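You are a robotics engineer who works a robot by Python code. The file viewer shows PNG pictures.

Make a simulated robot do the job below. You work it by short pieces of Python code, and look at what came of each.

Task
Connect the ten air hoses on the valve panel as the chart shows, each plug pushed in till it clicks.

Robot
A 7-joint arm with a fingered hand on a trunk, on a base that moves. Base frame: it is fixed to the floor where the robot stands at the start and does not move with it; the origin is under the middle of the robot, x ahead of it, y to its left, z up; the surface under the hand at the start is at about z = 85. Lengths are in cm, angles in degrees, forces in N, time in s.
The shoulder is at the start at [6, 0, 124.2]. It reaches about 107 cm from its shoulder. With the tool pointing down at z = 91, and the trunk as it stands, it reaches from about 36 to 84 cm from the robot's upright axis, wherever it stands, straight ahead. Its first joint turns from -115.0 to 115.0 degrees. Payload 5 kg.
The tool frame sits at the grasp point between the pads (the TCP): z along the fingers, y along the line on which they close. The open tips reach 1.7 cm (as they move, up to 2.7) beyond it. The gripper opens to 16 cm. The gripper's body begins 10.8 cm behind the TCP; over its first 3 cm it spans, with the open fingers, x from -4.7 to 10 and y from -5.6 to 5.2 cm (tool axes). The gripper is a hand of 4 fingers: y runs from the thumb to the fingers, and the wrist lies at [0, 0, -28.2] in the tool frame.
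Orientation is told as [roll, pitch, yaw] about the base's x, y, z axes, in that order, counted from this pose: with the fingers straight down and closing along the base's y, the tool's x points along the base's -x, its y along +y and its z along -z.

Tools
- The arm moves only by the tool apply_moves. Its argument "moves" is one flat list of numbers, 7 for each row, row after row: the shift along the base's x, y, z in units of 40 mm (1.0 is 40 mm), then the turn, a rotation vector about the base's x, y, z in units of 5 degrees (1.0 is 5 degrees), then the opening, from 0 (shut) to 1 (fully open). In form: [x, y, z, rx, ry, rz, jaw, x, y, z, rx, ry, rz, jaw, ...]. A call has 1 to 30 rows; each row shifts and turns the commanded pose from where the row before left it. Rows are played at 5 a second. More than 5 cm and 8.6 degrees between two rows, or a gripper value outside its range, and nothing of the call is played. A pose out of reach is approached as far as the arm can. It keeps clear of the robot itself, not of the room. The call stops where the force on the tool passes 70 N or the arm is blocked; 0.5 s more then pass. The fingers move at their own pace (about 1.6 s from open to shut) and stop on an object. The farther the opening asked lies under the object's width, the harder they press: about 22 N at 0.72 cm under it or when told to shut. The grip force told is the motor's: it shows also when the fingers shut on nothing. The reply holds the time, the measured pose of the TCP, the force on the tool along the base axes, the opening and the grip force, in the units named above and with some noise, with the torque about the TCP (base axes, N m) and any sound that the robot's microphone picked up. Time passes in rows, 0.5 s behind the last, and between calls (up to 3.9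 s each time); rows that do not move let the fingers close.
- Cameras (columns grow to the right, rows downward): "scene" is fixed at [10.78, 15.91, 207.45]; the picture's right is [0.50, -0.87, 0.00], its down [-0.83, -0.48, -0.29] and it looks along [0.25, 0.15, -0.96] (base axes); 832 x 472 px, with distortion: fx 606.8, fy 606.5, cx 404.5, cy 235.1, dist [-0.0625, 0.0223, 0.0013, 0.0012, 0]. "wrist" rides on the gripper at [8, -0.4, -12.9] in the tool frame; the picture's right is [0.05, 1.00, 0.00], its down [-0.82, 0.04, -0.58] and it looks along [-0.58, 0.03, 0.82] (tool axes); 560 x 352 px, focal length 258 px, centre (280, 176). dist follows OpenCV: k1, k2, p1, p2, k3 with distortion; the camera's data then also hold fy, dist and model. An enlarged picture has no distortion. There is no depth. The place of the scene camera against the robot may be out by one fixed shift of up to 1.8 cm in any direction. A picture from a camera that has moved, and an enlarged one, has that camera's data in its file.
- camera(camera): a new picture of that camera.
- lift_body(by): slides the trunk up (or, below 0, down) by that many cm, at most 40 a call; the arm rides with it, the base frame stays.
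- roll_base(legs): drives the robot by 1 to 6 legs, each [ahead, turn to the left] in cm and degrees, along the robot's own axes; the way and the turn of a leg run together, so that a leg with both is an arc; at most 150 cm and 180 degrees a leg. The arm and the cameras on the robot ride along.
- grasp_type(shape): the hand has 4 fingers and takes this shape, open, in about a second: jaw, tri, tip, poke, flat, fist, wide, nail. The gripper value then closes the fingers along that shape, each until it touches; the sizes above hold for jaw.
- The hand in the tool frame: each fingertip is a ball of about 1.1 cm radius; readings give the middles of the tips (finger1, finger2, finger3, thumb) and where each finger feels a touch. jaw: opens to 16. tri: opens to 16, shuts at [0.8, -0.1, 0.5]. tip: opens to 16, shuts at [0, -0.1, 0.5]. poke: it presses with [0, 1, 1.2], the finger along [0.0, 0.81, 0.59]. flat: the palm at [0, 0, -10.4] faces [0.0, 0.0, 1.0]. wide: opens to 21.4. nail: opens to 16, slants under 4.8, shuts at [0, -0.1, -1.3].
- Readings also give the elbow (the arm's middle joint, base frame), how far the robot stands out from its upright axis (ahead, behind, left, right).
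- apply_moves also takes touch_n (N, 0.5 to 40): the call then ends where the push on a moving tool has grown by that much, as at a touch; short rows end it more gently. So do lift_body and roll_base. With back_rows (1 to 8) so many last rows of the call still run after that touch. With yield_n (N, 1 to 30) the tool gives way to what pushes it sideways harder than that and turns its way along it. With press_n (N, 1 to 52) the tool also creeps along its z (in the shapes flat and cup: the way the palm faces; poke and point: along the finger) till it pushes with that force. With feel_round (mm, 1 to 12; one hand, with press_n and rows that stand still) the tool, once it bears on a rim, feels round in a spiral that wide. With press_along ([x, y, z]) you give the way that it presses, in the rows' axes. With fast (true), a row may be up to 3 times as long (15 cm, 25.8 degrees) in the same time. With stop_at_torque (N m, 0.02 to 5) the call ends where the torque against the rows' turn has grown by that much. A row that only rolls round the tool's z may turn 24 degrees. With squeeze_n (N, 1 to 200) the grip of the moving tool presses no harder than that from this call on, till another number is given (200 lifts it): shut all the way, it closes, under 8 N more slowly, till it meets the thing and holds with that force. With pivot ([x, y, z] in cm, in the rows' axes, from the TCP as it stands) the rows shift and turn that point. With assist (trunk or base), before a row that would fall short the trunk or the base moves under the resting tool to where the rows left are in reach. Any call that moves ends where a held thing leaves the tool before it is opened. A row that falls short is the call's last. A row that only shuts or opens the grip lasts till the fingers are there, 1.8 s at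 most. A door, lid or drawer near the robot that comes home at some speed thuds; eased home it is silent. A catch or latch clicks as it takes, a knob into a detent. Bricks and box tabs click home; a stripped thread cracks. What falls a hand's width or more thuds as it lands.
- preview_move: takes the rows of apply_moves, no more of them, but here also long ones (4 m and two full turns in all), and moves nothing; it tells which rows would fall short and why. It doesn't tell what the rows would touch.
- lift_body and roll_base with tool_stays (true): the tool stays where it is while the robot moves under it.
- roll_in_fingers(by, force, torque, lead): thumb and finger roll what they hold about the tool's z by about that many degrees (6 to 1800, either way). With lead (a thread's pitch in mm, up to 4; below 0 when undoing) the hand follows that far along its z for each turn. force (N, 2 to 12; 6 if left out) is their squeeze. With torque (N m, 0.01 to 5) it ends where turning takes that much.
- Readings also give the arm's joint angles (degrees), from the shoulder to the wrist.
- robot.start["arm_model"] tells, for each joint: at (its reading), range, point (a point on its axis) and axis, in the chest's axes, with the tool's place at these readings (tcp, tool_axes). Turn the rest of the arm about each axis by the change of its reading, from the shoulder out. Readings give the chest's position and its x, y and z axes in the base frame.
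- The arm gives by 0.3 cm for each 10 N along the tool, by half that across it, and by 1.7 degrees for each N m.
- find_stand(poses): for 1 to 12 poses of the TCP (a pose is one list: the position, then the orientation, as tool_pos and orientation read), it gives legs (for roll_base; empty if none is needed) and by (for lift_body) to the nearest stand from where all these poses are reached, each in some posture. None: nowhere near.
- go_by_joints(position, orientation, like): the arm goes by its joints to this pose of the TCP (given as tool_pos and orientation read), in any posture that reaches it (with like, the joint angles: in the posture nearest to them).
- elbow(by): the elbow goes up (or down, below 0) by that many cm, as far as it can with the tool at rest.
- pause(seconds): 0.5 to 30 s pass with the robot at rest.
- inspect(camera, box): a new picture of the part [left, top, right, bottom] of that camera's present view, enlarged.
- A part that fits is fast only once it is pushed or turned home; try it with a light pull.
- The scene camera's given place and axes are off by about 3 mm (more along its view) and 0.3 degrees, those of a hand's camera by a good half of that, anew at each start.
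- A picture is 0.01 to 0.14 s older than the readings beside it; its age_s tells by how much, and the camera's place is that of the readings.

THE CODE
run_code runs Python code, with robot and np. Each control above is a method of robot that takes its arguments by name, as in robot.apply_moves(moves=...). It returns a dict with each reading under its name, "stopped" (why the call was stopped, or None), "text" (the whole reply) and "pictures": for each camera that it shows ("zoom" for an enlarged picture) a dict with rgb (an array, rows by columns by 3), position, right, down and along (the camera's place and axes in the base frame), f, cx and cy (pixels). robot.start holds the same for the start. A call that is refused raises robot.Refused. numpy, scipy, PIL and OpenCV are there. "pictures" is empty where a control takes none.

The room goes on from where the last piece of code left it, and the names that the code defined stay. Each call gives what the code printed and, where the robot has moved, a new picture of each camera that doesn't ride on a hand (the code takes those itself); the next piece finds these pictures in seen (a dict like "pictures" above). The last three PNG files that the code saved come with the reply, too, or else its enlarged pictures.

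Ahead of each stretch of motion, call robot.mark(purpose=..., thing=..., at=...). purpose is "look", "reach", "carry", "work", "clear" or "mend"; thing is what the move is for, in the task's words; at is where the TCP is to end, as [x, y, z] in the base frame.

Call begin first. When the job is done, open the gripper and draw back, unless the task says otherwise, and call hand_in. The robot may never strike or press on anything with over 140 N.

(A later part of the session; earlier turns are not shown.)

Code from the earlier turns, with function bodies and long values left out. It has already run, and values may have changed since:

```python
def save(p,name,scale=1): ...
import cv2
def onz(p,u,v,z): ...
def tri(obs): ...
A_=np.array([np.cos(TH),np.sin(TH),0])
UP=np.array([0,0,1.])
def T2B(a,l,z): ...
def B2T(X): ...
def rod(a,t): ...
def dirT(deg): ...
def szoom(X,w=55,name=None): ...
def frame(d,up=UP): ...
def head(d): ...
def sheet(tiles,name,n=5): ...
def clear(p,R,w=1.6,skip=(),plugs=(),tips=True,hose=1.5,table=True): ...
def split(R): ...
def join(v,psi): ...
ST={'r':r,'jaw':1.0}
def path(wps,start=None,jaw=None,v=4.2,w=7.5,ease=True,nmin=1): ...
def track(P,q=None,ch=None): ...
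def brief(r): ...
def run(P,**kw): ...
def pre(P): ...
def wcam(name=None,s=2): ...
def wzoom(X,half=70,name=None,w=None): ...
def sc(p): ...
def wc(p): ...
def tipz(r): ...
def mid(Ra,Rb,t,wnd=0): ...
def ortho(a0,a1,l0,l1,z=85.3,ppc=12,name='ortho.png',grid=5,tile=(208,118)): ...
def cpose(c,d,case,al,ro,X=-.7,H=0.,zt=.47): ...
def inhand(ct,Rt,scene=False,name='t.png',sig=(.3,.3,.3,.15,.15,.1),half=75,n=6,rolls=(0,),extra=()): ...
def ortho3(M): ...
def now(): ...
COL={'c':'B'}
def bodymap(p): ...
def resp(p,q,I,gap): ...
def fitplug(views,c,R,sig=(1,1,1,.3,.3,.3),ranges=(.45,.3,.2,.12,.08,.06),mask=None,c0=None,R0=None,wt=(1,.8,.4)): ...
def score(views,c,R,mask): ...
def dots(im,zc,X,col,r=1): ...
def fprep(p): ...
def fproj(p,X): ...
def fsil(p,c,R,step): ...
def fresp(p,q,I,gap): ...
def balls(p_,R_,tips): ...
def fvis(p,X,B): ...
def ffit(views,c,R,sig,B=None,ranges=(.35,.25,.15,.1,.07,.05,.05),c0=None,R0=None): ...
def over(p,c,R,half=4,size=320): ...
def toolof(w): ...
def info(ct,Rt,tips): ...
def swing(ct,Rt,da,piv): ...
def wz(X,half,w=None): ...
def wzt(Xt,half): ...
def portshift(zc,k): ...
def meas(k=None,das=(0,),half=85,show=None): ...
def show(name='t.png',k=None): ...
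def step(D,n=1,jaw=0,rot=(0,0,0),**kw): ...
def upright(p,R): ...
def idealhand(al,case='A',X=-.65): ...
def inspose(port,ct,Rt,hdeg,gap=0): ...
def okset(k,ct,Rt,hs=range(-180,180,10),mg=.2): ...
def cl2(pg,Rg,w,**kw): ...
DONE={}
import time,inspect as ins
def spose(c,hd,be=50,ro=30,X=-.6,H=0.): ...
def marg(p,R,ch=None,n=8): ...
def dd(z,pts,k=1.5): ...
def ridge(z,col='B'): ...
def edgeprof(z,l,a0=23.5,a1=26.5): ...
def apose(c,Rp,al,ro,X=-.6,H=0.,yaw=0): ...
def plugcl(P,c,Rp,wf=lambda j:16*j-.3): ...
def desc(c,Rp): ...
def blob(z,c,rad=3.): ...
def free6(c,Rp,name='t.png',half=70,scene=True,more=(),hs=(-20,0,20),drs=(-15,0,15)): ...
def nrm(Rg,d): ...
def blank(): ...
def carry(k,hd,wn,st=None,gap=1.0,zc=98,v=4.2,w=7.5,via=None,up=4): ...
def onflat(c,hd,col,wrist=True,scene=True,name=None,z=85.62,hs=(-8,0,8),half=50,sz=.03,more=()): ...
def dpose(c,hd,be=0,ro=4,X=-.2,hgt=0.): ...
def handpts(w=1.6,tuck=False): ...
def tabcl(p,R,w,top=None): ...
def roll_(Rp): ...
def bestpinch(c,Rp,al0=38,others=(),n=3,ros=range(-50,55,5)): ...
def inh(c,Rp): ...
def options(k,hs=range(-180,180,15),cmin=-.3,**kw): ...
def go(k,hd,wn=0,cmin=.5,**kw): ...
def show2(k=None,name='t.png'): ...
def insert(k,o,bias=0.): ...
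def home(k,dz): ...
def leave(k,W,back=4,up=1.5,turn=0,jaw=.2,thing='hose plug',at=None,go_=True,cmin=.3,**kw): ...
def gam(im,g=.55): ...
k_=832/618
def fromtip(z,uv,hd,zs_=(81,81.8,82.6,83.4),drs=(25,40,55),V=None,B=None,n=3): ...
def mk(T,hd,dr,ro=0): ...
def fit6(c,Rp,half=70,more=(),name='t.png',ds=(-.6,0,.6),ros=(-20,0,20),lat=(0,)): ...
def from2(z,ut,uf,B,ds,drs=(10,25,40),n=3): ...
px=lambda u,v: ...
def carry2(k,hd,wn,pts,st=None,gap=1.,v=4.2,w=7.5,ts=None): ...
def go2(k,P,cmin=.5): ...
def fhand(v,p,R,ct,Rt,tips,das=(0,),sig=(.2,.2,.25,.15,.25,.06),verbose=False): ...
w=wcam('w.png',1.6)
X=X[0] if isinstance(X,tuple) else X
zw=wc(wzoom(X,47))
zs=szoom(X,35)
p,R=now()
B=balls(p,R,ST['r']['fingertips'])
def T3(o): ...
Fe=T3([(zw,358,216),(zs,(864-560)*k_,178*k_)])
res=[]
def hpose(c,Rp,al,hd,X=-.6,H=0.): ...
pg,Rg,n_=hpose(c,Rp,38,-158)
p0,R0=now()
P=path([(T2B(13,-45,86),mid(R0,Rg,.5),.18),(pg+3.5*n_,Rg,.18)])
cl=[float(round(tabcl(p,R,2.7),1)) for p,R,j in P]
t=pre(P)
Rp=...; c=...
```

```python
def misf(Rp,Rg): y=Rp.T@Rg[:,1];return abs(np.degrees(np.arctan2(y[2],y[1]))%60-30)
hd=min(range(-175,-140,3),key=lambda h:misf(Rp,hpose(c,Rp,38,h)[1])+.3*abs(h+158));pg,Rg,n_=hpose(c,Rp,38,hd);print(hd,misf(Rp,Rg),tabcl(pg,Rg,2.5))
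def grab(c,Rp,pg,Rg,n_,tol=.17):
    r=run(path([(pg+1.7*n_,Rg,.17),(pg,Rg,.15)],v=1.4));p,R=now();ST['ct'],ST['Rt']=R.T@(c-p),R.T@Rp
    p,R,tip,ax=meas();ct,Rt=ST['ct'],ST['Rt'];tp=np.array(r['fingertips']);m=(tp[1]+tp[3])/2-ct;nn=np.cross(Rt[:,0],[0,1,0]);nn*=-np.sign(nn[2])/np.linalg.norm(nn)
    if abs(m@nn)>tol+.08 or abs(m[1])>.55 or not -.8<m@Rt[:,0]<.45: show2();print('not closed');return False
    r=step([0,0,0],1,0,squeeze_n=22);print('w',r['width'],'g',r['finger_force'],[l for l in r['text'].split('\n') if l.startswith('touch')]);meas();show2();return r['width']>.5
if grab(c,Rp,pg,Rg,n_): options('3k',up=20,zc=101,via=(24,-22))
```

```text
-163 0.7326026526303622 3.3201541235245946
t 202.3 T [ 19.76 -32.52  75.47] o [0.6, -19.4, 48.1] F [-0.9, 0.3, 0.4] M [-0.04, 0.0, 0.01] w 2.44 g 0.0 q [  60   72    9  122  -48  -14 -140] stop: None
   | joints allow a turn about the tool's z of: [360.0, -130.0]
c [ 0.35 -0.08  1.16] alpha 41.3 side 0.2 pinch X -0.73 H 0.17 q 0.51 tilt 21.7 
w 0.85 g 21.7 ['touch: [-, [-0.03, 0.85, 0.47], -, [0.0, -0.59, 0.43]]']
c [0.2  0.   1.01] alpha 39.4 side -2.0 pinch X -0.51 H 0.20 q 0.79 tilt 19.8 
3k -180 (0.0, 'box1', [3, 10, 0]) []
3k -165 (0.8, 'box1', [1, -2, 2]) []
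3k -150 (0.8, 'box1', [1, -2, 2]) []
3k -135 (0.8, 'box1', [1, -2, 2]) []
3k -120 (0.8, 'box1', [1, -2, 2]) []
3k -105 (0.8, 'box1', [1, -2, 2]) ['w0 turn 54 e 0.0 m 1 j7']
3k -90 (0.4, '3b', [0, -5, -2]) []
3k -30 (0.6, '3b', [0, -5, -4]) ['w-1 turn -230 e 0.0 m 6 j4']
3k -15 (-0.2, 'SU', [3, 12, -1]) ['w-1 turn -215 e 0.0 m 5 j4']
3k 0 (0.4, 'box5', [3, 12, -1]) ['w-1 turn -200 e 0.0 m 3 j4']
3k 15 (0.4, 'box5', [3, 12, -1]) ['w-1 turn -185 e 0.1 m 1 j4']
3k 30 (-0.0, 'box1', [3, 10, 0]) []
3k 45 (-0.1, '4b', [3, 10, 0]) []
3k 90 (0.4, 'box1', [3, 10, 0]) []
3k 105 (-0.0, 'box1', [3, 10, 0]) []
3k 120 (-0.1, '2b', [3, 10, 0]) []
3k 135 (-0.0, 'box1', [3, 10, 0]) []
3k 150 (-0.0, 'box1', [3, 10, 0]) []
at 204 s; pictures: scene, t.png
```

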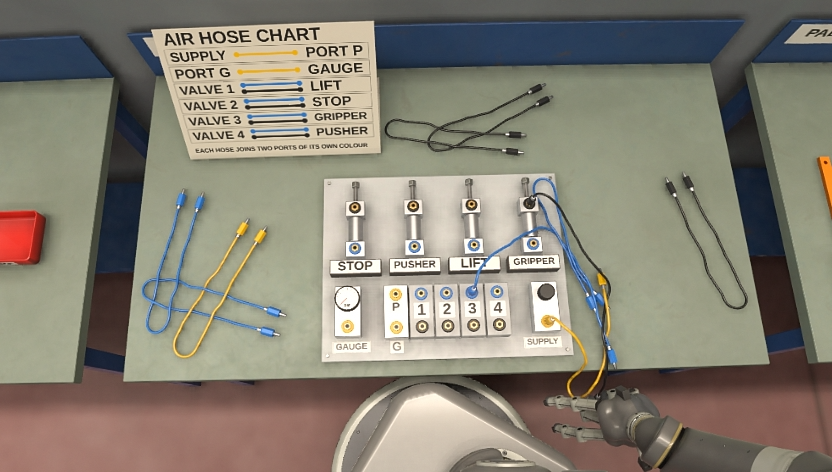

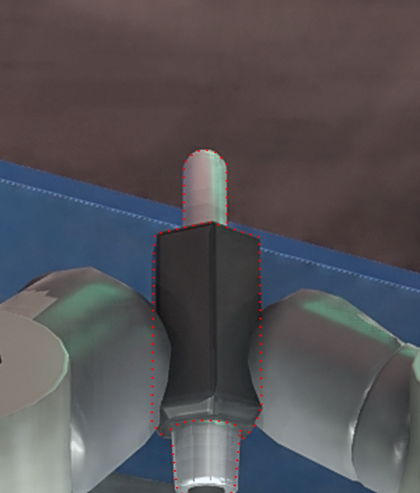

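```python
p0,R0=now();pi,Ri=inspose('3k',ST['ct'],ST['Rt'],-140,1.)
pe=T2B(47,-41,119);P=path([(T2B(17,-41,80),R0,0),(T2B(20,-46,96),mid(R0,Ri,.3),0),(T2B(34,-44,111),mid(R0,Ri,.5),0),(pe,mid(R0,Ri,.5),0)]);cl=[cl2(p,R,1.4)[0][0] for p,R,j in P];t=pre(P);print(cl,track(P)[1:],t)
if min(cl)>1 and t.startswith('every'):
    robot.mark(purpose='mend',thing='black hose wound round the yellow hose',at=pe.tolist());r=run(P);o=meas(das=(-10,0,10));z=szoom(T2B(42,-35,90),130);save(z,'t.png')
```

```text
[3.3, 4.0, 5.3, 6.1, 5.6, 5.1, 6.2, 8.8, 11.5, 14.3, 17.2, 19.9, 20.8, 21.9, 22.6, 23.6, 25.0, 25.8] (np.float64(0.017079771284382466), array([ 5.89, 74.1 , 56.29, 26.35, 82.9 , 84.44,  1.  ])) every row is in reach
t 208.3 T [ 47.15 -41.04 119.1 ] o [3.5, -28.8, 57.0] F [0.5, -0.6, 0.1] M [-0.04, -0.01, 0.04] w 0.89 g 21.8 q [  77   66   86  101  -65   73 -154] stop: None
   | touch: [-, [0.08, 0.82, 0.45], -, [-0.02, -0.61, 0.45]]
   | joints allow a turn about the tool's z of: [360.0, -20.0]
   | heard: thud
c [ 0.26 -0.01  0.92] alpha 42.1 side -3.0 pinch X -0.48 H 0.11 q 0.65 tilt 13.1
at 209 s; pictures: scene, t.png
```

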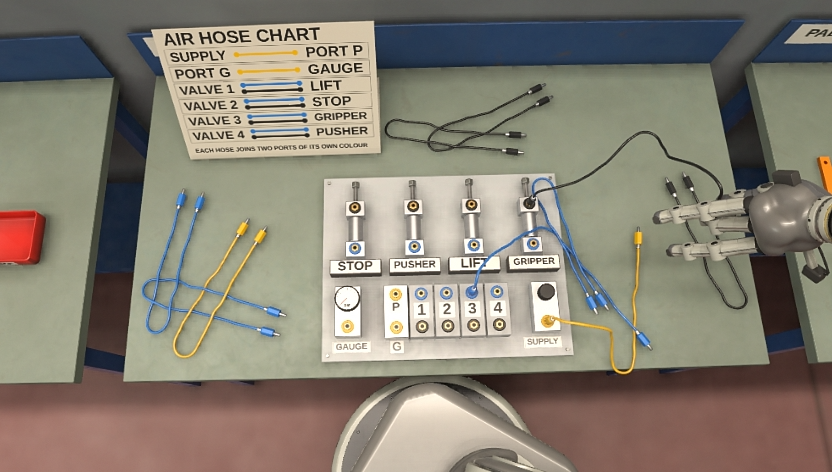

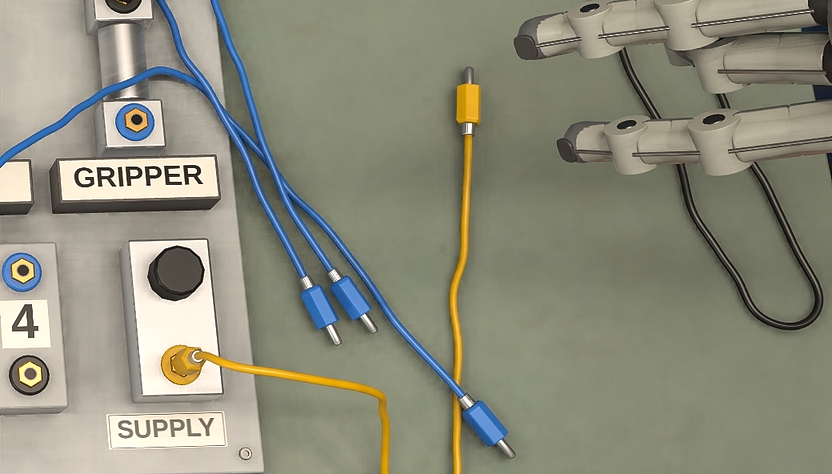

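```python
for hd in (-110,-120,-130,-145):
    P=carry2('3k',hd,0,[(40,-30,108),(33,-15,101)]);pi,Ri=inspose('3k',ST['ct'],ST['Rt'],hd,-1.6);print(hd,clear(pi,Ri,1.4,skip=['3k'],hose=3)[:2],track(P)[1:],pre(P+[(pi,Ri,0)]))
blank()
```

```text
-110 [(0.7, 'box1', [1, -2, 2]), (1.8, 'SU', [3, -3, -13])] (np.float64(0.019850560032970175), array([21.14, 68.54, 60.6 ,  4.27, 78.24, 91.55, 10.87])) every row is in reach
-120 [(0.7, 'box1', [1, -2, 2]), (2.1, '4k', [0, -3, -1])] (np.float64(0.3215259959693232), array([18.8 , 73.12, 60.54,  1.  , 72.9 , 91.97, 18.03])) every row is in reach
-130 [(0.7, 'box1', [1, -2, 2]), (1.8, '4k', [0, -3, -1])] (np.float64(1.8948006632970609), array([17.13, 76.26, 60.44,  1.  , 64.07, 92.41, 18.86])) would fall short: row 10, 11 (row 10: joint 4 at its end (1 is at the shoulder); short by 1.6 cm and 1.0 degrees; another posture of the arm reaches the last pose; with assist the robot looks for a place from which the rows are in reach)
-145 [(0.7, 'box1', [1, -2, 2]), (1.4, '4k', [0, -3, -1])] (np.float64(4.348239054745854), array([16.19, 72.13, 60.33,  1.  , 46.73, 93.07, 19.84])) would fall short: row 9, 10, 11, 12 (row 9: joint 4 at its end (1 is at the shoulder); short by 2.9 cm and 1.0 degrees; the last pose is in reach with the trunk moved by 5.0 cm; with assist the robot looks for a place from which the rows are in reach)
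at 211 s; pictures: scene, t.png
```

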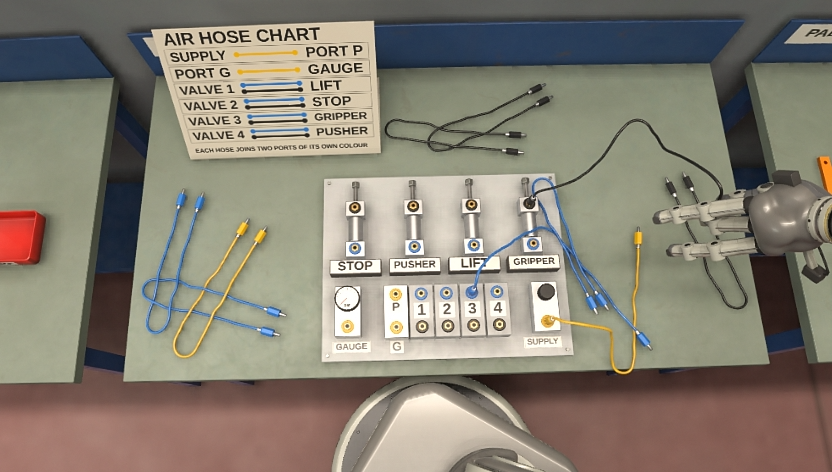

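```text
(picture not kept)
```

```python
o=go2('3k',carry2('3k',-120,0,[(40,-30,108),(34,-16,100)]))
```

```text
14 clear 2.8 every row is in reach
t 213.7 T [33.45 -5.78 94.73] o [3.9, -41.8, 85.5] F [1.1, -0.4, -1.3] M [-0.05, 0.03, 0.01] w 0.89 g 21.8 q [  81   86   55  144  -95   36 -140] stop: None
   | touch: [-, [-0.02, 0.77, 0.5], -, [-0.01, -0.61, 0.29]]
   | joints allow a turn about the tool's z of: [280.0, -30.0]
c [ 0.28 -0.02  0.93] alpha 41.1 side -2.4 pinch X -0.48 H 0.10 q 0.81 tilt 1.0  | tip-port [-0.26  0.04  1.05] portshift [ 0.21 -0.13 -0.04] 0.94
at 214 s; pictures: scene, t.png
```

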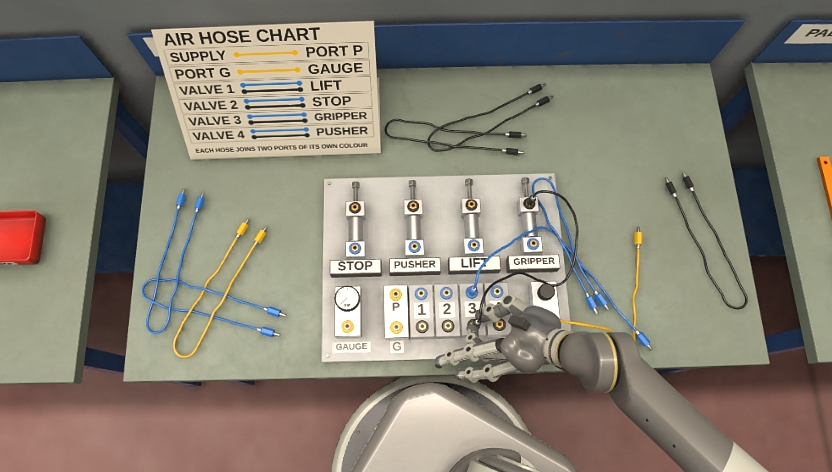

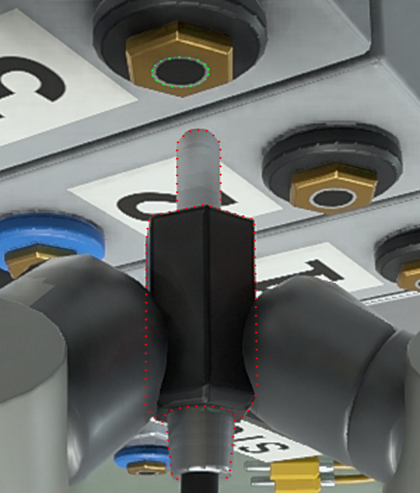

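```python
print(insert('3k',o))
```

```text
enter depth 0.42 F [-0.6, 0.5, 4.8] None
push F [1.3, 0.6, 12.6] snap True None ['heard: snap']
pull F [-1.9, 0.4, -7.0]
c [0.19 0.02 1.09] alpha 43.6 side -1.9 pinch X -0.56 H 0.31 q 0.63 tilt 2.2  | tip-port [ 0.2   0.03 -1.52] portshift [ 0.13 -0.12 -0.17] 0.33
True
at 217 s; pictures: scene, t.png
```

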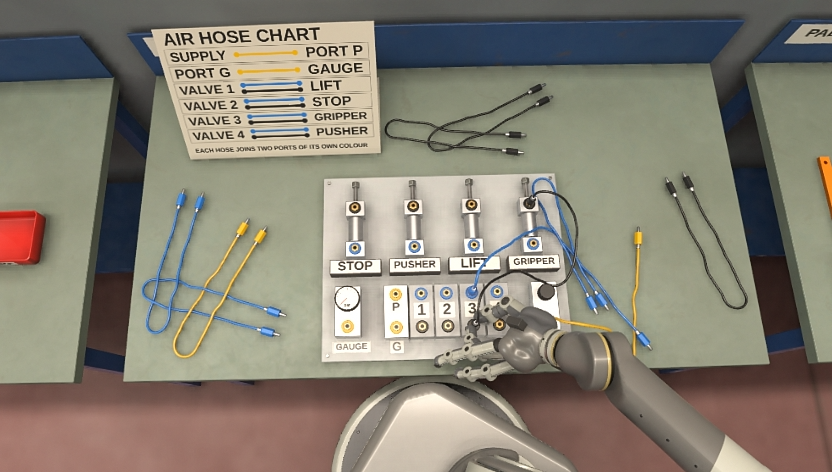

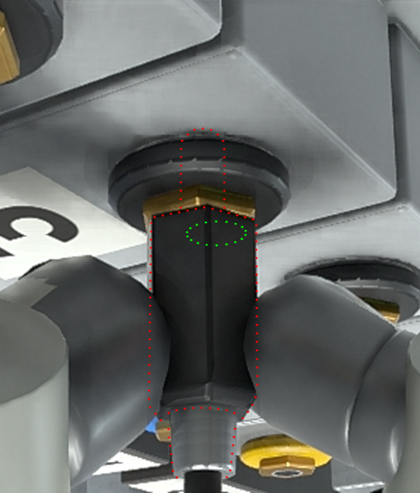

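```python
c,Rp=onflat(T2B(29.8,-40.3,85.62),-143,'B',wrist=False,name='t.png',sz=.15)
pg,Rg=dpose(c,head(Rp[:,0])-10);p0,R0=now()
W=[(T2B(24,-18,99),rod(UP,np.radians(3))@R0,.2),(T2B(24,-33,103),mid(R0,Rg,.4),.2),(pg+11*UP-2*A_,mid(R0,Rg,.85),.18),(pg+4.5*UP,Rg,.17)]
r=leave('3k',W,back=3.5,up=1,turn=4,thing='blue hose plug',go_=False)
```

```text
plug [ 30.75 -39.6   85.83] hd -145 droop 1 roll 9 q 0.90 s 4.1
15 [1.3, 2.0, 2.3, 4.4, 7.3, 9, 9, 9, 9, 9, 9, 9, 6.7, 4.7] would fall short: row 4, 5, 6 (row 4: joint 7 at its end (1 is at the shoulder); short by 4.1 cm and 0.0 degrees; another posture of the arm reaches the last pose; with assist the robot looks for a place from which the rows are in reach)
at 217 s; pictures: scene, t.png
```

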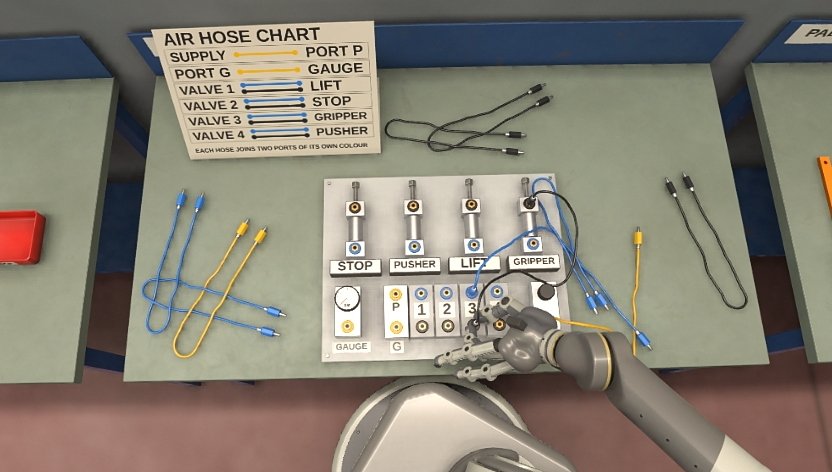

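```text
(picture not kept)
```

```python
for t1,t2,z1 in ((-5,-20,98),(-12,-25,98),(0,-15,96)):
    W=[(T2B(26,-19,z1),rod(UP,np.radians(t1))@R0,.2),(T2B(24,-34,102),rod(UP,np.radians(t2))@mid(R0,Rg,.4),.2),(pg+11*UP-2*A_,rod(UP,np.radians(-5))@mid(R0,Rg,.85),.18),(pg+4.5*UP,Rg,.17)]
    r=leave('3k',W,back=3.5,up=1,turn=2,thing='blue hose plug',go_=False)
```

```text
15 [1.3, 1.8, 1.3, 3.2, 5.5, 8.5, 9, 9, 9, 9, 9, 9, 6.6, 4.7] would fall short: row 4, 5 (row 4: joint 7 at its end (1 is at the shoulder); short by 0.9 cm and 0.0 degrees; another posture of the arm reaches the last pose; with assist the robot looks for a place from which the rows are in reach)
15 [1.3, 1.8, 1.4, 3.3, 5.5, 8.6, 9, 9, 9, 9, 9, 9, 6.6, 4.7] every row is in reach
15 [1.4, 1.5, 0.7, 2.5, 5.2, 8.2, 9, 9, 9, 9, 9, 9, 6.7, 4.7] would fall short: row 4, 5 (row 4: joint 7 at its end (1 is at the shoulder); short by 3.6 cm and 1.0 degrees; another posture of the arm reaches the last pose; with assist the robot looks for a place from which the rows are in reach)
at 217 s; pictures: scene, t.png
```

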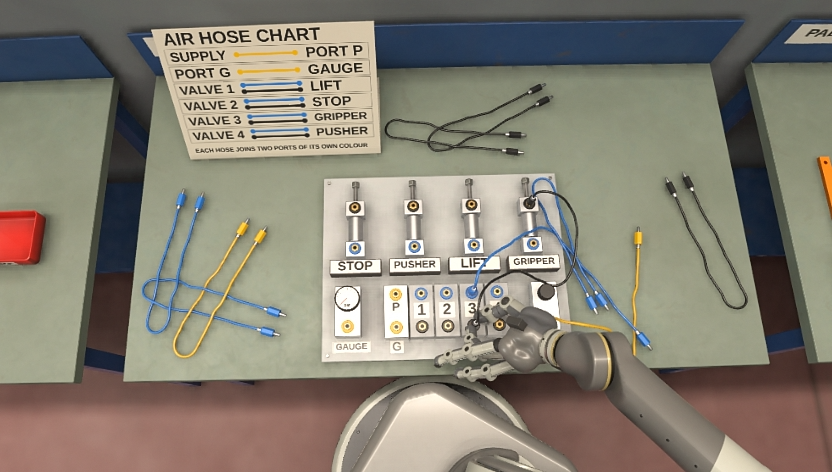

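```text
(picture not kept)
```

```python
W=[(T2B(25,-18,99),rod(UP,np.radians(-13))@R0,.2),(T2B(24,-34,103),rod(UP,np.radians(-25))@mid(R0,Rg,.4),.2)]
r=leave('3k',W,back=3.5,up=1,turn=0,thing='blue hose plug',at=pg)
if r: w=wcam('t.png',1.6)
```

```text
11 [1.3, 1.8, 2.1, 4.0, 6.1, 8.2, 9, 9, 9, 9] every row is in reach
t 220.6 T [ 23.81 -33.97 103.26] o [9.5, -24.3, 48.0] F [0.9, -0.6, 0.3] M [0.02, 0.0, 0.0] w 3.15 g 0.1 q [ 105   62   70  130  -64   53 -155] stop: None
   | joints allow a turn about the tool's z of: [360.0, -20.0]
at 221 s; pictures: scene, t.png
```

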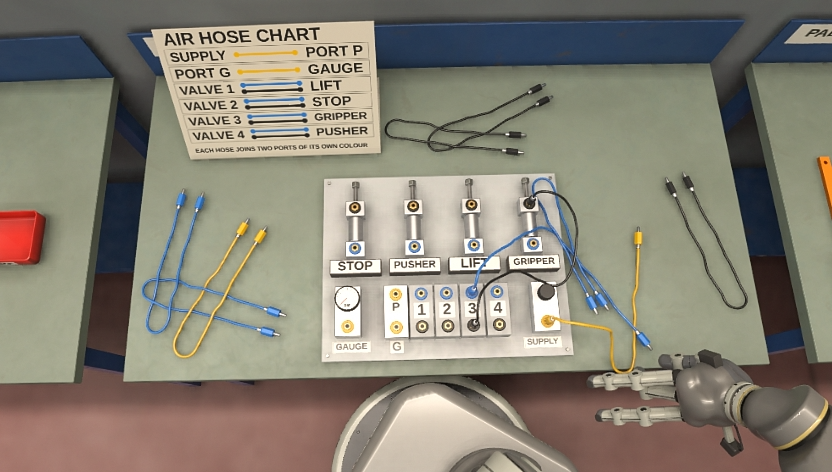

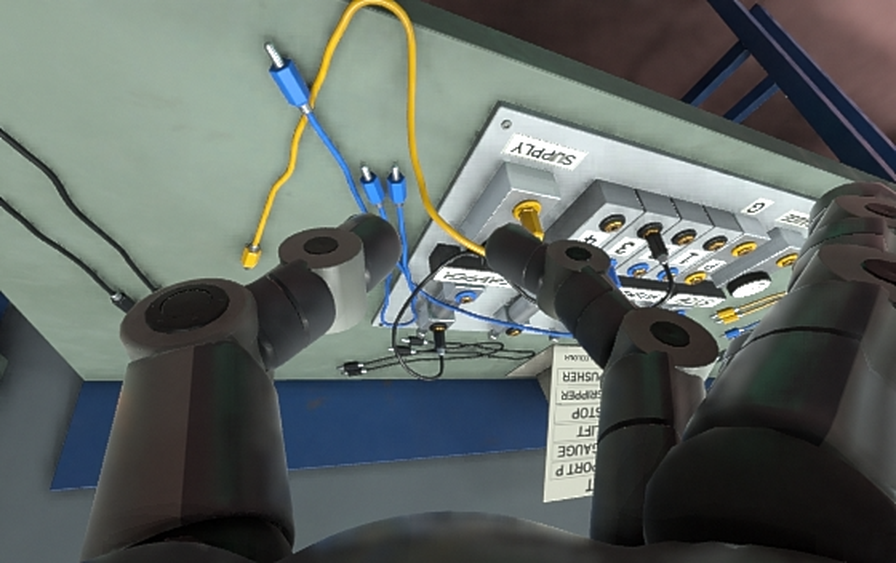

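```python
p0,R0=now();P=path([(pg+11*UP-2*A_,rod(UP,np.radians(-5))@mid(R0,Rg,.8),.18),(pg+4.5*UP,Rg,.17)]);print(track(P)[1:]);r=run(P)
c,Rp=onflat(c,head(Rp[:,0]),'B',scene=False,name='t.png',z=c[2],sz=.1)
pg,Rg=dpose(T2B(*B2T(c)[:2],85.62),head(Rp[:,0])-8,hgt=.15)
D=[dpose(T2B(26,-42.2,85.62),-160,hgt=.15),dpose(T2B(21.9,-43.5,85.3),-168,hgt=0,be=4)]
P=path([(pg,Rg,.16)]+[(*d,0) for d in D],v=2.5);print(track(P)[1:],pre(P))
```

```text
(np.float64(0.00031350043139601036), array([ 11.12,  70.65,  78.45,  17.64,  90.17, 112.51,  19.62]))
t 222.2 T [ 30.99 -39.46  91.61] o [4.2, -0.1, 56.4] F [-0.3, 0.4, 0.8] M [0.02, -0.01, -0.01] w 2.55 g 0.2 q [  66   63   49  116  -85   53 -130] stop: None
   | joints allow a turn about the tool's z of: [360.0, -40.0]
plug [ 30.93 -39.59  85.64] hd -144 droop 4 roll 1 q 0.67 s 3.3
(np.float64(0.0002766244163700922), array([ 47.88,  77.73, 100.26,  31.83,  78.8 , 113.64,  41.75])) every row is in reach
at 222 s; pictures: scene, t.png
```

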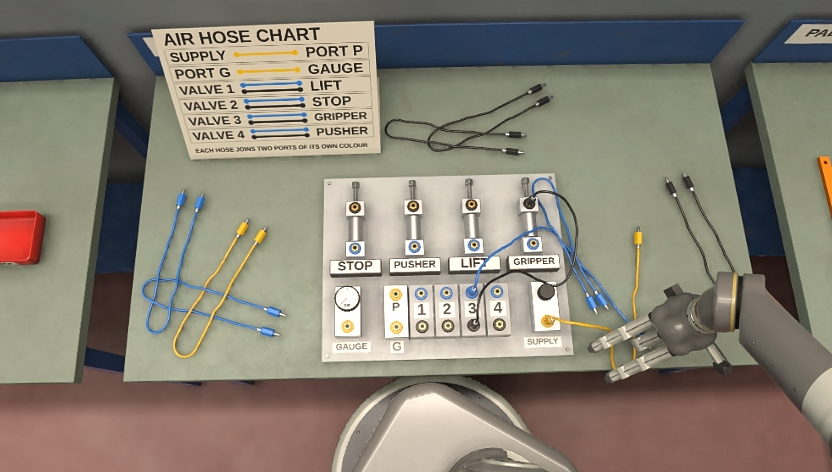

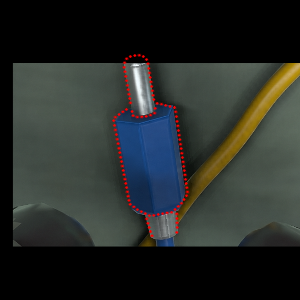

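```python
c0=T2B(*B2T(c)[:2],85.62);hd0=head(Rp[:,0])
pg,Rg=dpose(c0,hd0-3,X=-2.4,hgt=.12,ro=3)
r=run(path([(pg,Rg,.12)],v=1.8));r=step([0,0,0],1,0,squeeze_n=4);brief(r)
D=[dpose(T2B(26.3,-42.4,85.62),-156,X=-2.3,hgt=.12,ro=3),dpose(T2B(21.9,-43.8,85.62),-165,X=-2.3,hgt=.08,ro=3)]
robot.mark(purpose='carry',thing='blue hose plug to the bench edge',at=D[-1][0].tolist())
P=path([(*d,0) for d in D],start=(pg,Rg),v=2);r=run(P);z=wzt([0,0,2],130);save(z,'t.png',1.2)
```

```text
t 223.4 T [ 32.76 -38.25  87.38] o [3.0, 0.1, 64.7] F [0.2, 0.0, -1.1] M [0.03, 0.0, 0.02] w 1.87 g 0.0 q [  60   67   46  114  -92   50 -130] stop: None
   | joints allow a turn about the tool's z of: [300.0, -40.0]
t 224.7 T [ 32.87 -38.09  87.21] o [3.0, 0.1, 64.7] F [-0.2, 0.6, 0.8] M [-0.01, 0.0, 0.02] w 0.0 g 3.4 q [  60   67   46  114  -92   50 -129] stop: None
   | mean force: [0.26, 0.01, 0.57]
   | touch: [-, [0.34, 0.44, 1.26], -, [0.39, -0.24, 1.19]]
   | joints allow a turn about the tool's z of: [300.0, -40.0]
t 226.6 T [ 24.05 -43.03  87.26] o [2.8, 0.0, 45.9] F [-1.1, 0.4, 0.8] M [-0.03, 0.0, 0.01] w 0.0 g 3.2 q [  72   65   43  115  -89   46 -123] stop: None
   | joints allow a turn about the tool's z of: [360.0, -40.0]
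at 227 s; pictures: scene, t.png
```

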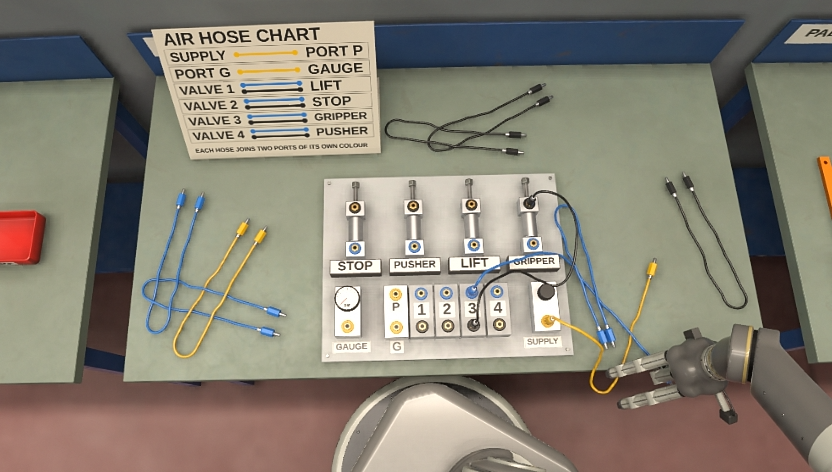

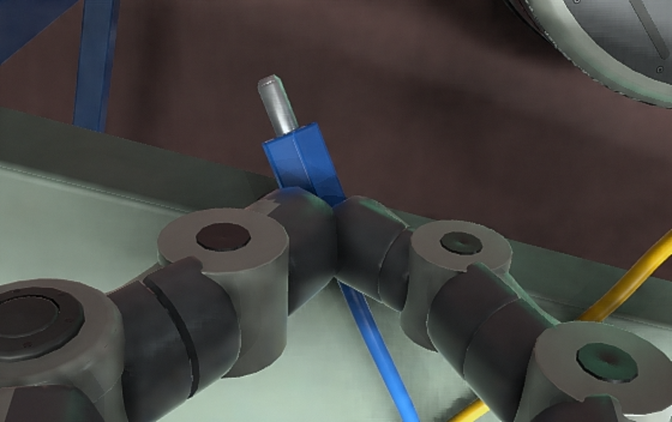

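```python
def prepinch(c,Rp,al0=38,others=(),ros=range(-50,55,5),back=2.3):
    c,Rp=fit6(c,Rp,name=None,lat=(-.5,0,.5),half=80)
    Rq=rod(frame(Rp[:,0])[:,1],np.radians(4))@Rp;pg,Rg=bestpinch(c,Rq,al0,others,1,ros);p0,R0=now()
    robot.mark(purpose='reach',thing='hose plug',at=pg.tolist())
    P=path([(p0+.8*UP,R0,.17),(pg+back*nrm(Rg,Rp[:,0]),Rg,.17)],v=1.6);t=pre(P)
    if not t.startswith('every'): print(t);blank();return c,Rp,None,None
    run(P);c,Rp=fit6(c,Rq,lat=(-.5,0,.5));pg,Rg=bestpinch(c,Rp,al0,others,2,ros);return c,Rp,pg,Rg
c,Rp=mk((22.2,-44.2,84.6),-147,22);c,Rp,pg,Rg=prepinch(c,Rp)
```

```text
plug [ 23.04 -43.94  84.68] hd -140 droop 16 roll -26 q 0.53 s 2.6 2nd [ 23.02 -43.96  84.66]
cost 6.0 al 46 ro -15 X 0.00 H 0.12 yaw -14 cl 0.14 mis 11 (7.0, 'b0', [-3, 10, -4])
t 228.1 T [ 22.37 -43.59  87.26] o [-9.3, 20.3, 49.3] F [0.2, 0.5, 0.1] M [-0.02, 0.01, 0.01] w 2.74 g 0.0 q [  53   61   33  120 -113   57  -98] stop: None
   | joints allow a turn about the tool's z of: [310.0, -80.0]
plug [ 22.31 -43.1   85.22] hd -140 droop 20 roll -26 q 0.08 s 0.4 2nd [ 23.62 -44.34  84.09]
cost 0.4 al 40 ro -10 X -0.60 H 0.00 yaw 0 cl 0.22 mis 6 (7.5, 'b0', [-3, 8, -7])
cost 0.5 al 34 ro -10 X -0.60 H 0.00 yaw 0 cl 0.21 mis 6 (6.9, 'b0', [-3, 8, -7])
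at 228 s; pictures: scene, t.png
```

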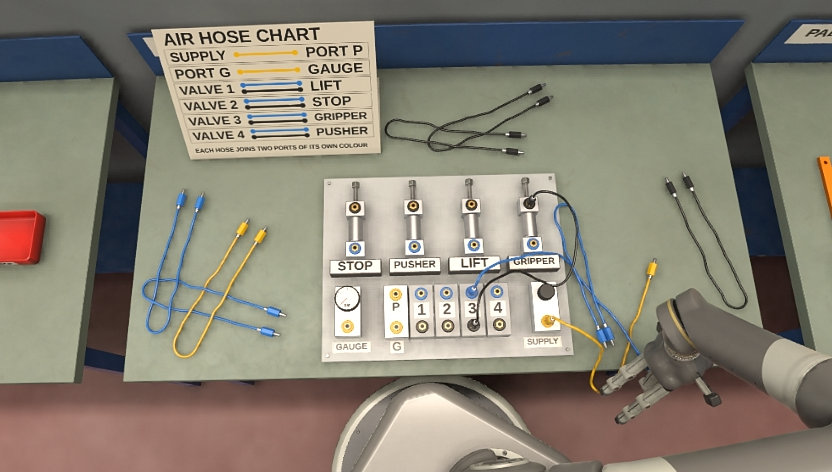

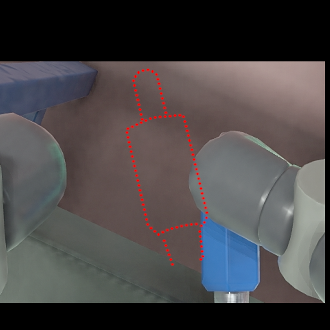

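```python
z=ST['zz'];c0=onz(z,*blob(z,T2B(25,-42.3,85.6),3),85.6);print(B2T(c0))
c,Rp=fit6(c0,mk((0,0,0),-150,5)[1],lat=(-.4,0,.4),half=110);ortho(20,62,-48,-2,ppc=14,name='ortho.png')
```

```text
[ 23.47 -40.9   85.6 ]
plug [ 23.18 -41.03  84.74] hd -153 droop 17 roll 25 q 0.93 s 4.7 2nd [ 23.22 -41.01  84.62]
at 228 s; pictures: t.png, ortho.png
```

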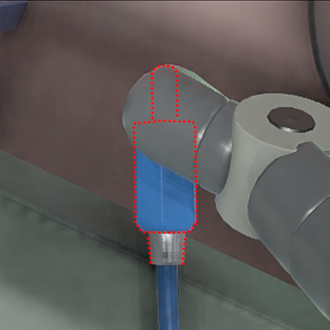

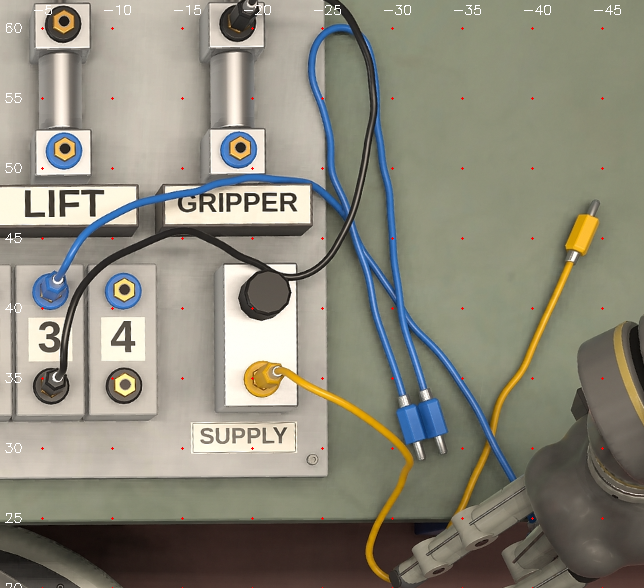

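```python
pg,Rg=bestpinch(c,Rp);n_=nrm(Rg,Rp[:,0]);print([B2T(pg+Rg@np.array(t)) for t in ([3,12.4,-1.4],[-3,12.4,-1.4],[-3,9.5,.4])])
P=path([(pg+2.4*n_,Rg,.17)],v=2);print(plugcl(P,c,Rp));r=run(P);c,Rp=fit6(c,Rp);pg,Rg=bestpinch(c,Rp)
```

```text
cost 12.5 al 52 ro -5 X 0.15 H 0.12 yaw -7 cl -0.05 mis 10 (4.7, 'b0', [-3, 11, -3])
cost 13.4 al 52 ro 0 X 0.15 H 0.12 yaw -14 cl -0.06 mis 5 (4.0, 'b0', [-3, 12, -1])
cost 14.7 al 52 ro -5 X 0.00 H 0.12 yaw -7 cl -0.11 mis 10 (4.5, 'b0', [-3, 11, -3])
[array([ 16.9 , -29.8 ,  87.02]), array([ 22.26, -28.09,  84.93]), array([ 22.62, -31.11,  83.38])]
[-0.0, 0.7, 1.5]
t 228.8 T [ 22.3  -40.94  87.64] o [-2.8, 20.7, 49.0] F [-1.6, -0.5, -0.5] M [-0.02, 0.03, 0.01] w 2.74 g 0.1 q [  53   62   34  119 -103   59 -105] stop: None
   | joints allow a turn about the tool's z of: [310.0, -60.0]
plug [ 23.07 -41.03  84.78] hd -153 droop 17 roll 27 q 0.98 s 4.4 2nd [ 23.07 -41.03  84.78]
cost 7.7 al 52 ro -5 X 0.15 H 0.12 yaw -7 cl 0.06 mis 8 (4.8, 'b0', [-3, 11, -3])
cost 8.8 al 52 ro -5 X 0.00 H 0.12 yaw -7 cl 0.00 mis 8 (4.6, 'b0', [-3, 11, -3])
cost 8.9 al 52 ro 0 X 0.15 H 0.12 yaw -14 cl 0.04 mis 3 (4.1, 'b0', [-3, 12, -1])
at 229 s; pictures: scene, t.png
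```

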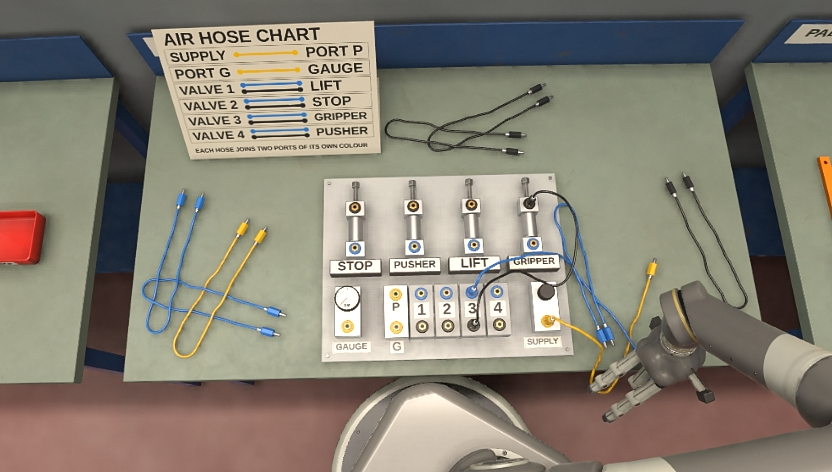

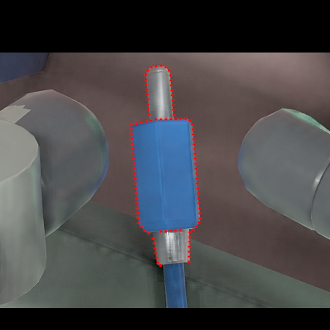

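```python
def bestpinch(c,Rp,al0=38,others=(),n=3,ros=range(-70,75,5)):
    out=[];r0=roll_(Rp);H1,H2=handpts(1.4),handpts(2.2)
    for al in (28,34,40,46,52):
        for ro in ros:
            mis=abs((ro+r0)%60-30)
            if mis>13: continue
            for X in (-.6,-.45,-.3,-.15,0,.15):
                for yw in (-14,-7,0,7,14):
                    for H in (0,.12):
                        p,R=apose(c,Rp,al,ro,X,H,yw)
                        for sh in (0,-.3,.3):
                            q=p+sh*R[:,1];cl=min(tabcl(q,R,1.4),tabcl(q,R,2.2))
                            if cl>-.25: out.append([(mis/10)**2+((X+.6)/.45)**2+((al-al0)/10)**2+(yw/12)**2+(H/.15)**2+(max(0,.15-cl)/.1)**2+(ro/60)**2+abs(sh)*2,al,ro,X,H,yw,round(cl,2),mis,sh])
                            if cl>.3 and sh==0 or cl<-.7: break
    out.sort();res=[]
    for o in out[:40]:
        p,R=apose(c,Rp,*o[1:6]);p=p+o[8]*R[:,1];k=cl2(p,R,2.3,plugs=others);k=[x for x in k if x[1]!='T'][0];res.append([round(o[0]+(max(0,.3-k[0])/.2)**2,2)]+o[1:]+[k,p,R])
    res.sort(key=lambda t:t[0])
    for o in res[:n]: print('cost %.1f al %d ro %d X %.2f H %.2f yaw %d cl %.2f mis %.0f sh %.1f'%tuple(o[:9]),o[9])
    return res[0][-2:] if res else (None,None)
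pg,Rg=bestpinch(c,Rp,n=5);blank()
```

```text
cost 6.5 al 46 ro -5 X 0.15 H 0.12 yaw -7 cl 0.06 mis 8 sh 0.3 (4.4, 'b0', [-3, 10, -4])
cost 6.7 al 52 ro -5 X 0.00 H 0.12 yaw -7 cl 0.07 mis 8 sh 0.3 (4.5, 'b0', [-3, 11, -3])
cost 7.0 al 52 ro -5 X 0.15 H 0.12 yaw -7 cl 0.07 mis 8 sh 0.0 (4.8, 'b0', [-3, 11, -3])
cost 7.0 al 52 ro -5 X 0.15 H 0.12 yaw -7 cl 0.14 mis 8 sh 0.3 (4.7, 'b0', [-3, 11, -3])
cost 7.2 al 52 ro -5 X -0.15 H 0.12 yaw -7 cl 0.01 mis 8 sh 0.3 (4.4, 'b0', [-3, 11, -3])
at 229 s; pictures: t.png
```

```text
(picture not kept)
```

```python
pg,Rg=apose(c,Rp,49,-5,-.05,.1,-7);pg=pg+.3*Rg[:,1]
if grab(c,Rp,pg,Rg,nrm(Rg,Rp[:,0])): options('GRb',up=8,zc=104,via=(42,-38))
```

```text
t 229.7 T [ 22.97 -40.6   85.31] o [-2.6, 23.6, 49.0] F [-1.0, 0.0, 1.4] M [-0.03, -0.04, -0.04] w 2.36 g 0.0 q [  49   65   33  116 -105   62 -104] stop: None
   | touch: [-, -, -, [-1.05, -3.03, -0.1]]
   | joints allow a turn about the tool's z of: [310.0, -70.0]
c [-0.1  -0.46  0.54] alpha 49.1 side -7.1 pinch X 0.04 H 0.08 q 0.97 tilt 73.0 
w 1.02 g 22.6 ['touch: [-, [-0.13, 0.65, 0.52], -, [0.12, -0.72, 0.36]]']
c [-0.07 -0.22  0.47] alpha 49.3 side -8.5 pinch X -0.01 H 0.07 q 0.58 tilt 73.3 
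GRb -180 (0.1, 'box17', [3, 10, 0]) ['w0 turn -29 e 0.0 m 3 j4']
GRb -150 (0.1, 'box22', [1, -2, 2]) ['w0 turn 0 e 0.0 m 16 j4']
GRb -135 (0.1, 'box1', [3, 10, 0]) ['w0 turn 15 e 0.0 m 16 j7']
GRb -120 (0.2, 'box22', [1, -2, 2]) ['w0 turn 30 e 0.0 m 2 j7']
GRb -60 (-0.2, 'GRk', [0, -6, -6]) ['w-1 turn -269 e 0.0 m 26 j4']
GRb -15 (0.1, 'box22', [1, -2, 2]) ['w-1 turn -224 e 0.0 m 26 j4']
GRb 0 (0.1, 'box22', [1, -2, 2]) ['w-1 turn -209 e 0.0 m 26 j4']
GRb 15 (0.1, 'box22', [1, -2, 2]) ['w-1 turn -194 e 0.0 m 25 j4']
GRb 30 (-0.0, 'GRk', [3, 5, -9]) ['w0 turn -179 e 0.0 m 24 j4']
GRb 120 (0.1, 'GRk', [-3, 10, 0]) ['w0 turn -89 e 0.0 m 11 j4']
GRb 150 (0.1, 'box22', [1, -2, 2]) []
GRb 165 (0.1, 'box22', [1, -2, 2]) []
at 232 s; pictures: scene, t.png
```

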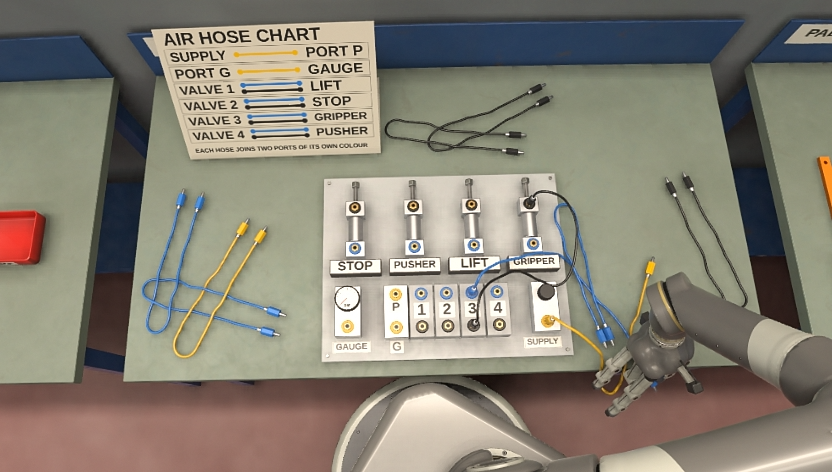

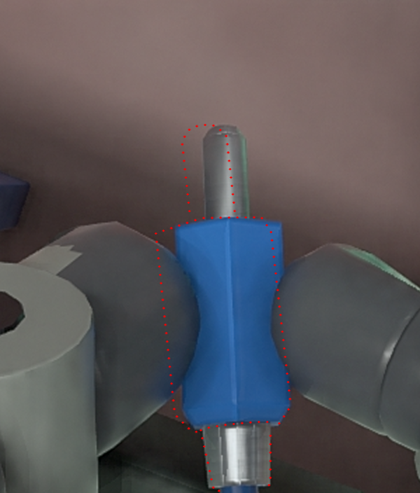

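```python
src=ins.getsource(fhand).replace("for da in das:\n        c1,R1=swing(ct,Rt,da,piv);","a_=np.degrees(np.arctan2(Rt[0,0],Rt[2,0]));R_=tframe(a_,30);c_=np.array([ct[0],piv[1]+.03,ct[2]]);shut=tips[1][1]-tips[3][1]<3.8\n    for da,(ca,Ra) in [(da,x) for da in das for x in [(ct,Rt)]+([(c_,R_)] if shut else [])]:\n        c1,R1=swing(ca,Ra,da,piv);");exec(src)
o=meas();show2()
pi,Ri=inspose('GRb',ST['ct'],ST['Rt'],-148,1.);T=B2T(pi)
P=carry2('GRb',-148,0,[(22,-46,87),(29,-47,98),(42,-34,104),(T[0]-1,T[1]-1.5,102)]);print(track(P)[1:])
o=go2('GRb',P)
```

```text
c [-0.06 -0.1   0.45] alpha 48.5 side -5.0 pinch X 0.01 H 0.05 q 0.98 tilt 72.1 
(np.float64(0.01947206144090166), array([ 37.64,  70.6 ,  79.71,  16.67,  61.64, 105.7 ,  26.4 ]))
18 clear 1.6 every row is in reach
t 235.6 T [ 49.86 -18.13  94.04] o [7.9, -48.0, 52.7] F [0.3, -0.1, -0.9] M [0.02, -0.02, -0.01] w 1.04 g 21.7 q [  64   77   50  126  -80    2 -109] stop: None
   | touch: [-, [-0.02, 0.68, 0.51], -, [0.03, -0.7, 0.36]]
   | joints allow a turn about the tool's z of: [360.0, -150.0]
c [-0.06 -0.11  0.42] alpha 51.7 side -4.9 pinch X 0.08 H 0.02 q 0.82 tilt 3.3  | tip-port [-0.09  0.04  0.98] portshift [ 0.06 -0.1   0.02] 0.94
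at 236 s; pictures: scene, t.png
```

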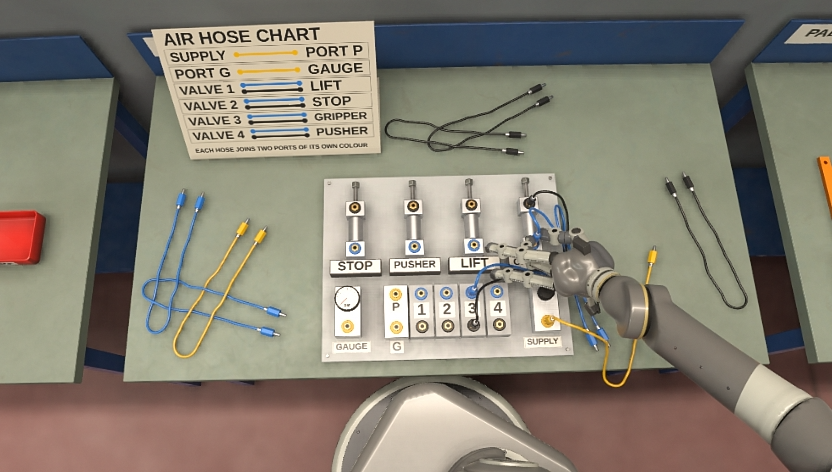

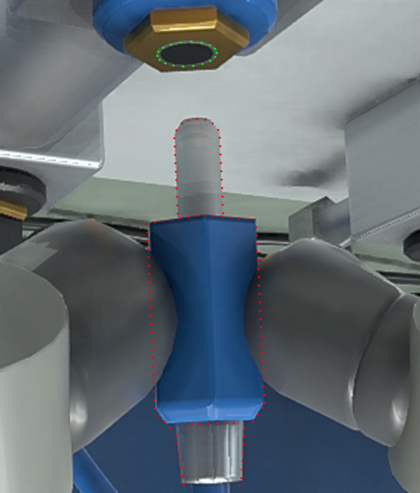

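```python
print(insert('GRb',o));ortho(16,68,-50,-2,ppc=13,name='ortho.png')
```

```text
enter depth 0.47 F [-0.7, 1.3, 5.1] None
push F [1.0, 0.0, 12.8] snap True None ['heard: snap']
pull F [-1.8, -2.0, -1.8]
c [-0.1  -0.09  0.51] alpha 51.6 side -5.6 pinch X 0.05 H 0.11 q 0.60 tilt 0.7  | tip-port [-0.07 -0.15 -1.37] portshift [ 0.   -0.01 -0.09] 0.28
False
at 239 s; pictures: scene, t.png, ortho.png
```

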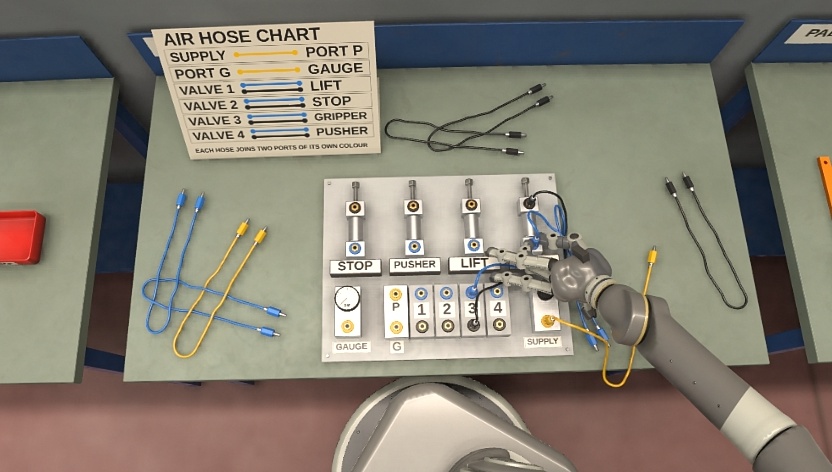

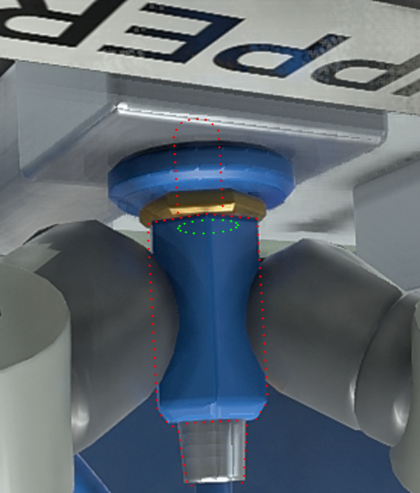

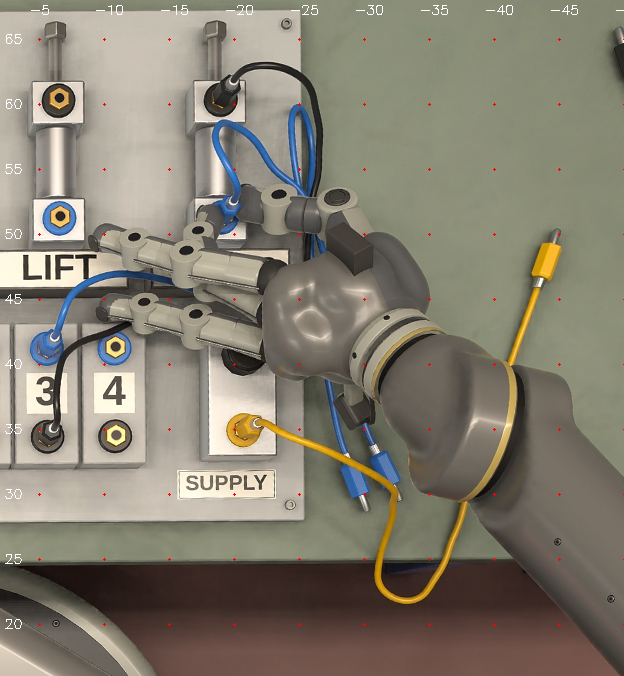

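```python
DONE['GRb']=1
c,Rp=onflat(T2B(48,-44,85.62),-15,'Y',wrist=False,name='t.png');hd0=head(Rp[:,0])
def turnto(R0,R1,wn=0):
    v0,q0=split(R0);v1,q1=split(R1);dq=(q1-q0+180)%360-180+360*wn;print('turn',round(dq));return lambda t,u=None:join(v0+(v1-v0)*(t if u is None else u),q0+dq*t)
pg,Rg=dpose(c,hd0,X=-2.4,hgt=.12,ro=3);p0,R0=now();f=turnto(R0,Rg,-1)
W=[(T2B(43,-26,103),f(.04,.2),.2),(T2B(42,-38,104),f(.35,.8),.2),(pg+12*UP,f(.8,1),.16),(pg+4.5*UP,Rg,.14)]
def straddle(pts,**kw): return [(*dpose(T2B(a,l,85.62),h,X=-2.3,hgt=.12,ro=3,**kw),0) for a,l,h in pts]
D=straddle([(50,-47,-55),(47.5,-51,-110),(41.5,-51.5,-160),(32,-50,-183),(21.3,-48,-188)])
P1=path([(p0+T2B(-3.4,-2.1,1.5),R0,.2)]+W,jaw=.2,w=8);P2=path([(pg,Rg,.12)]+D,start=P1[-1][:2],v=2.5)
print(len(P1),len(P2),pre(P1),'|',pre(P1+P2[1:]));print(track(P1+P2[1:])[1:])
```

```text
plug [ 47.71 -43.88  85.62] hd -19 droop -0 roll -0 q 0.96 s 3.6
turn -224
34 31 every row is in reach | every row is in reach
(np.float64(0.019906835013948455), array([27.98, 54.58, 79.48, 16.76, 86.36, 89.81, 23.64]))
at 239 s; pictures: scene, t.png
```

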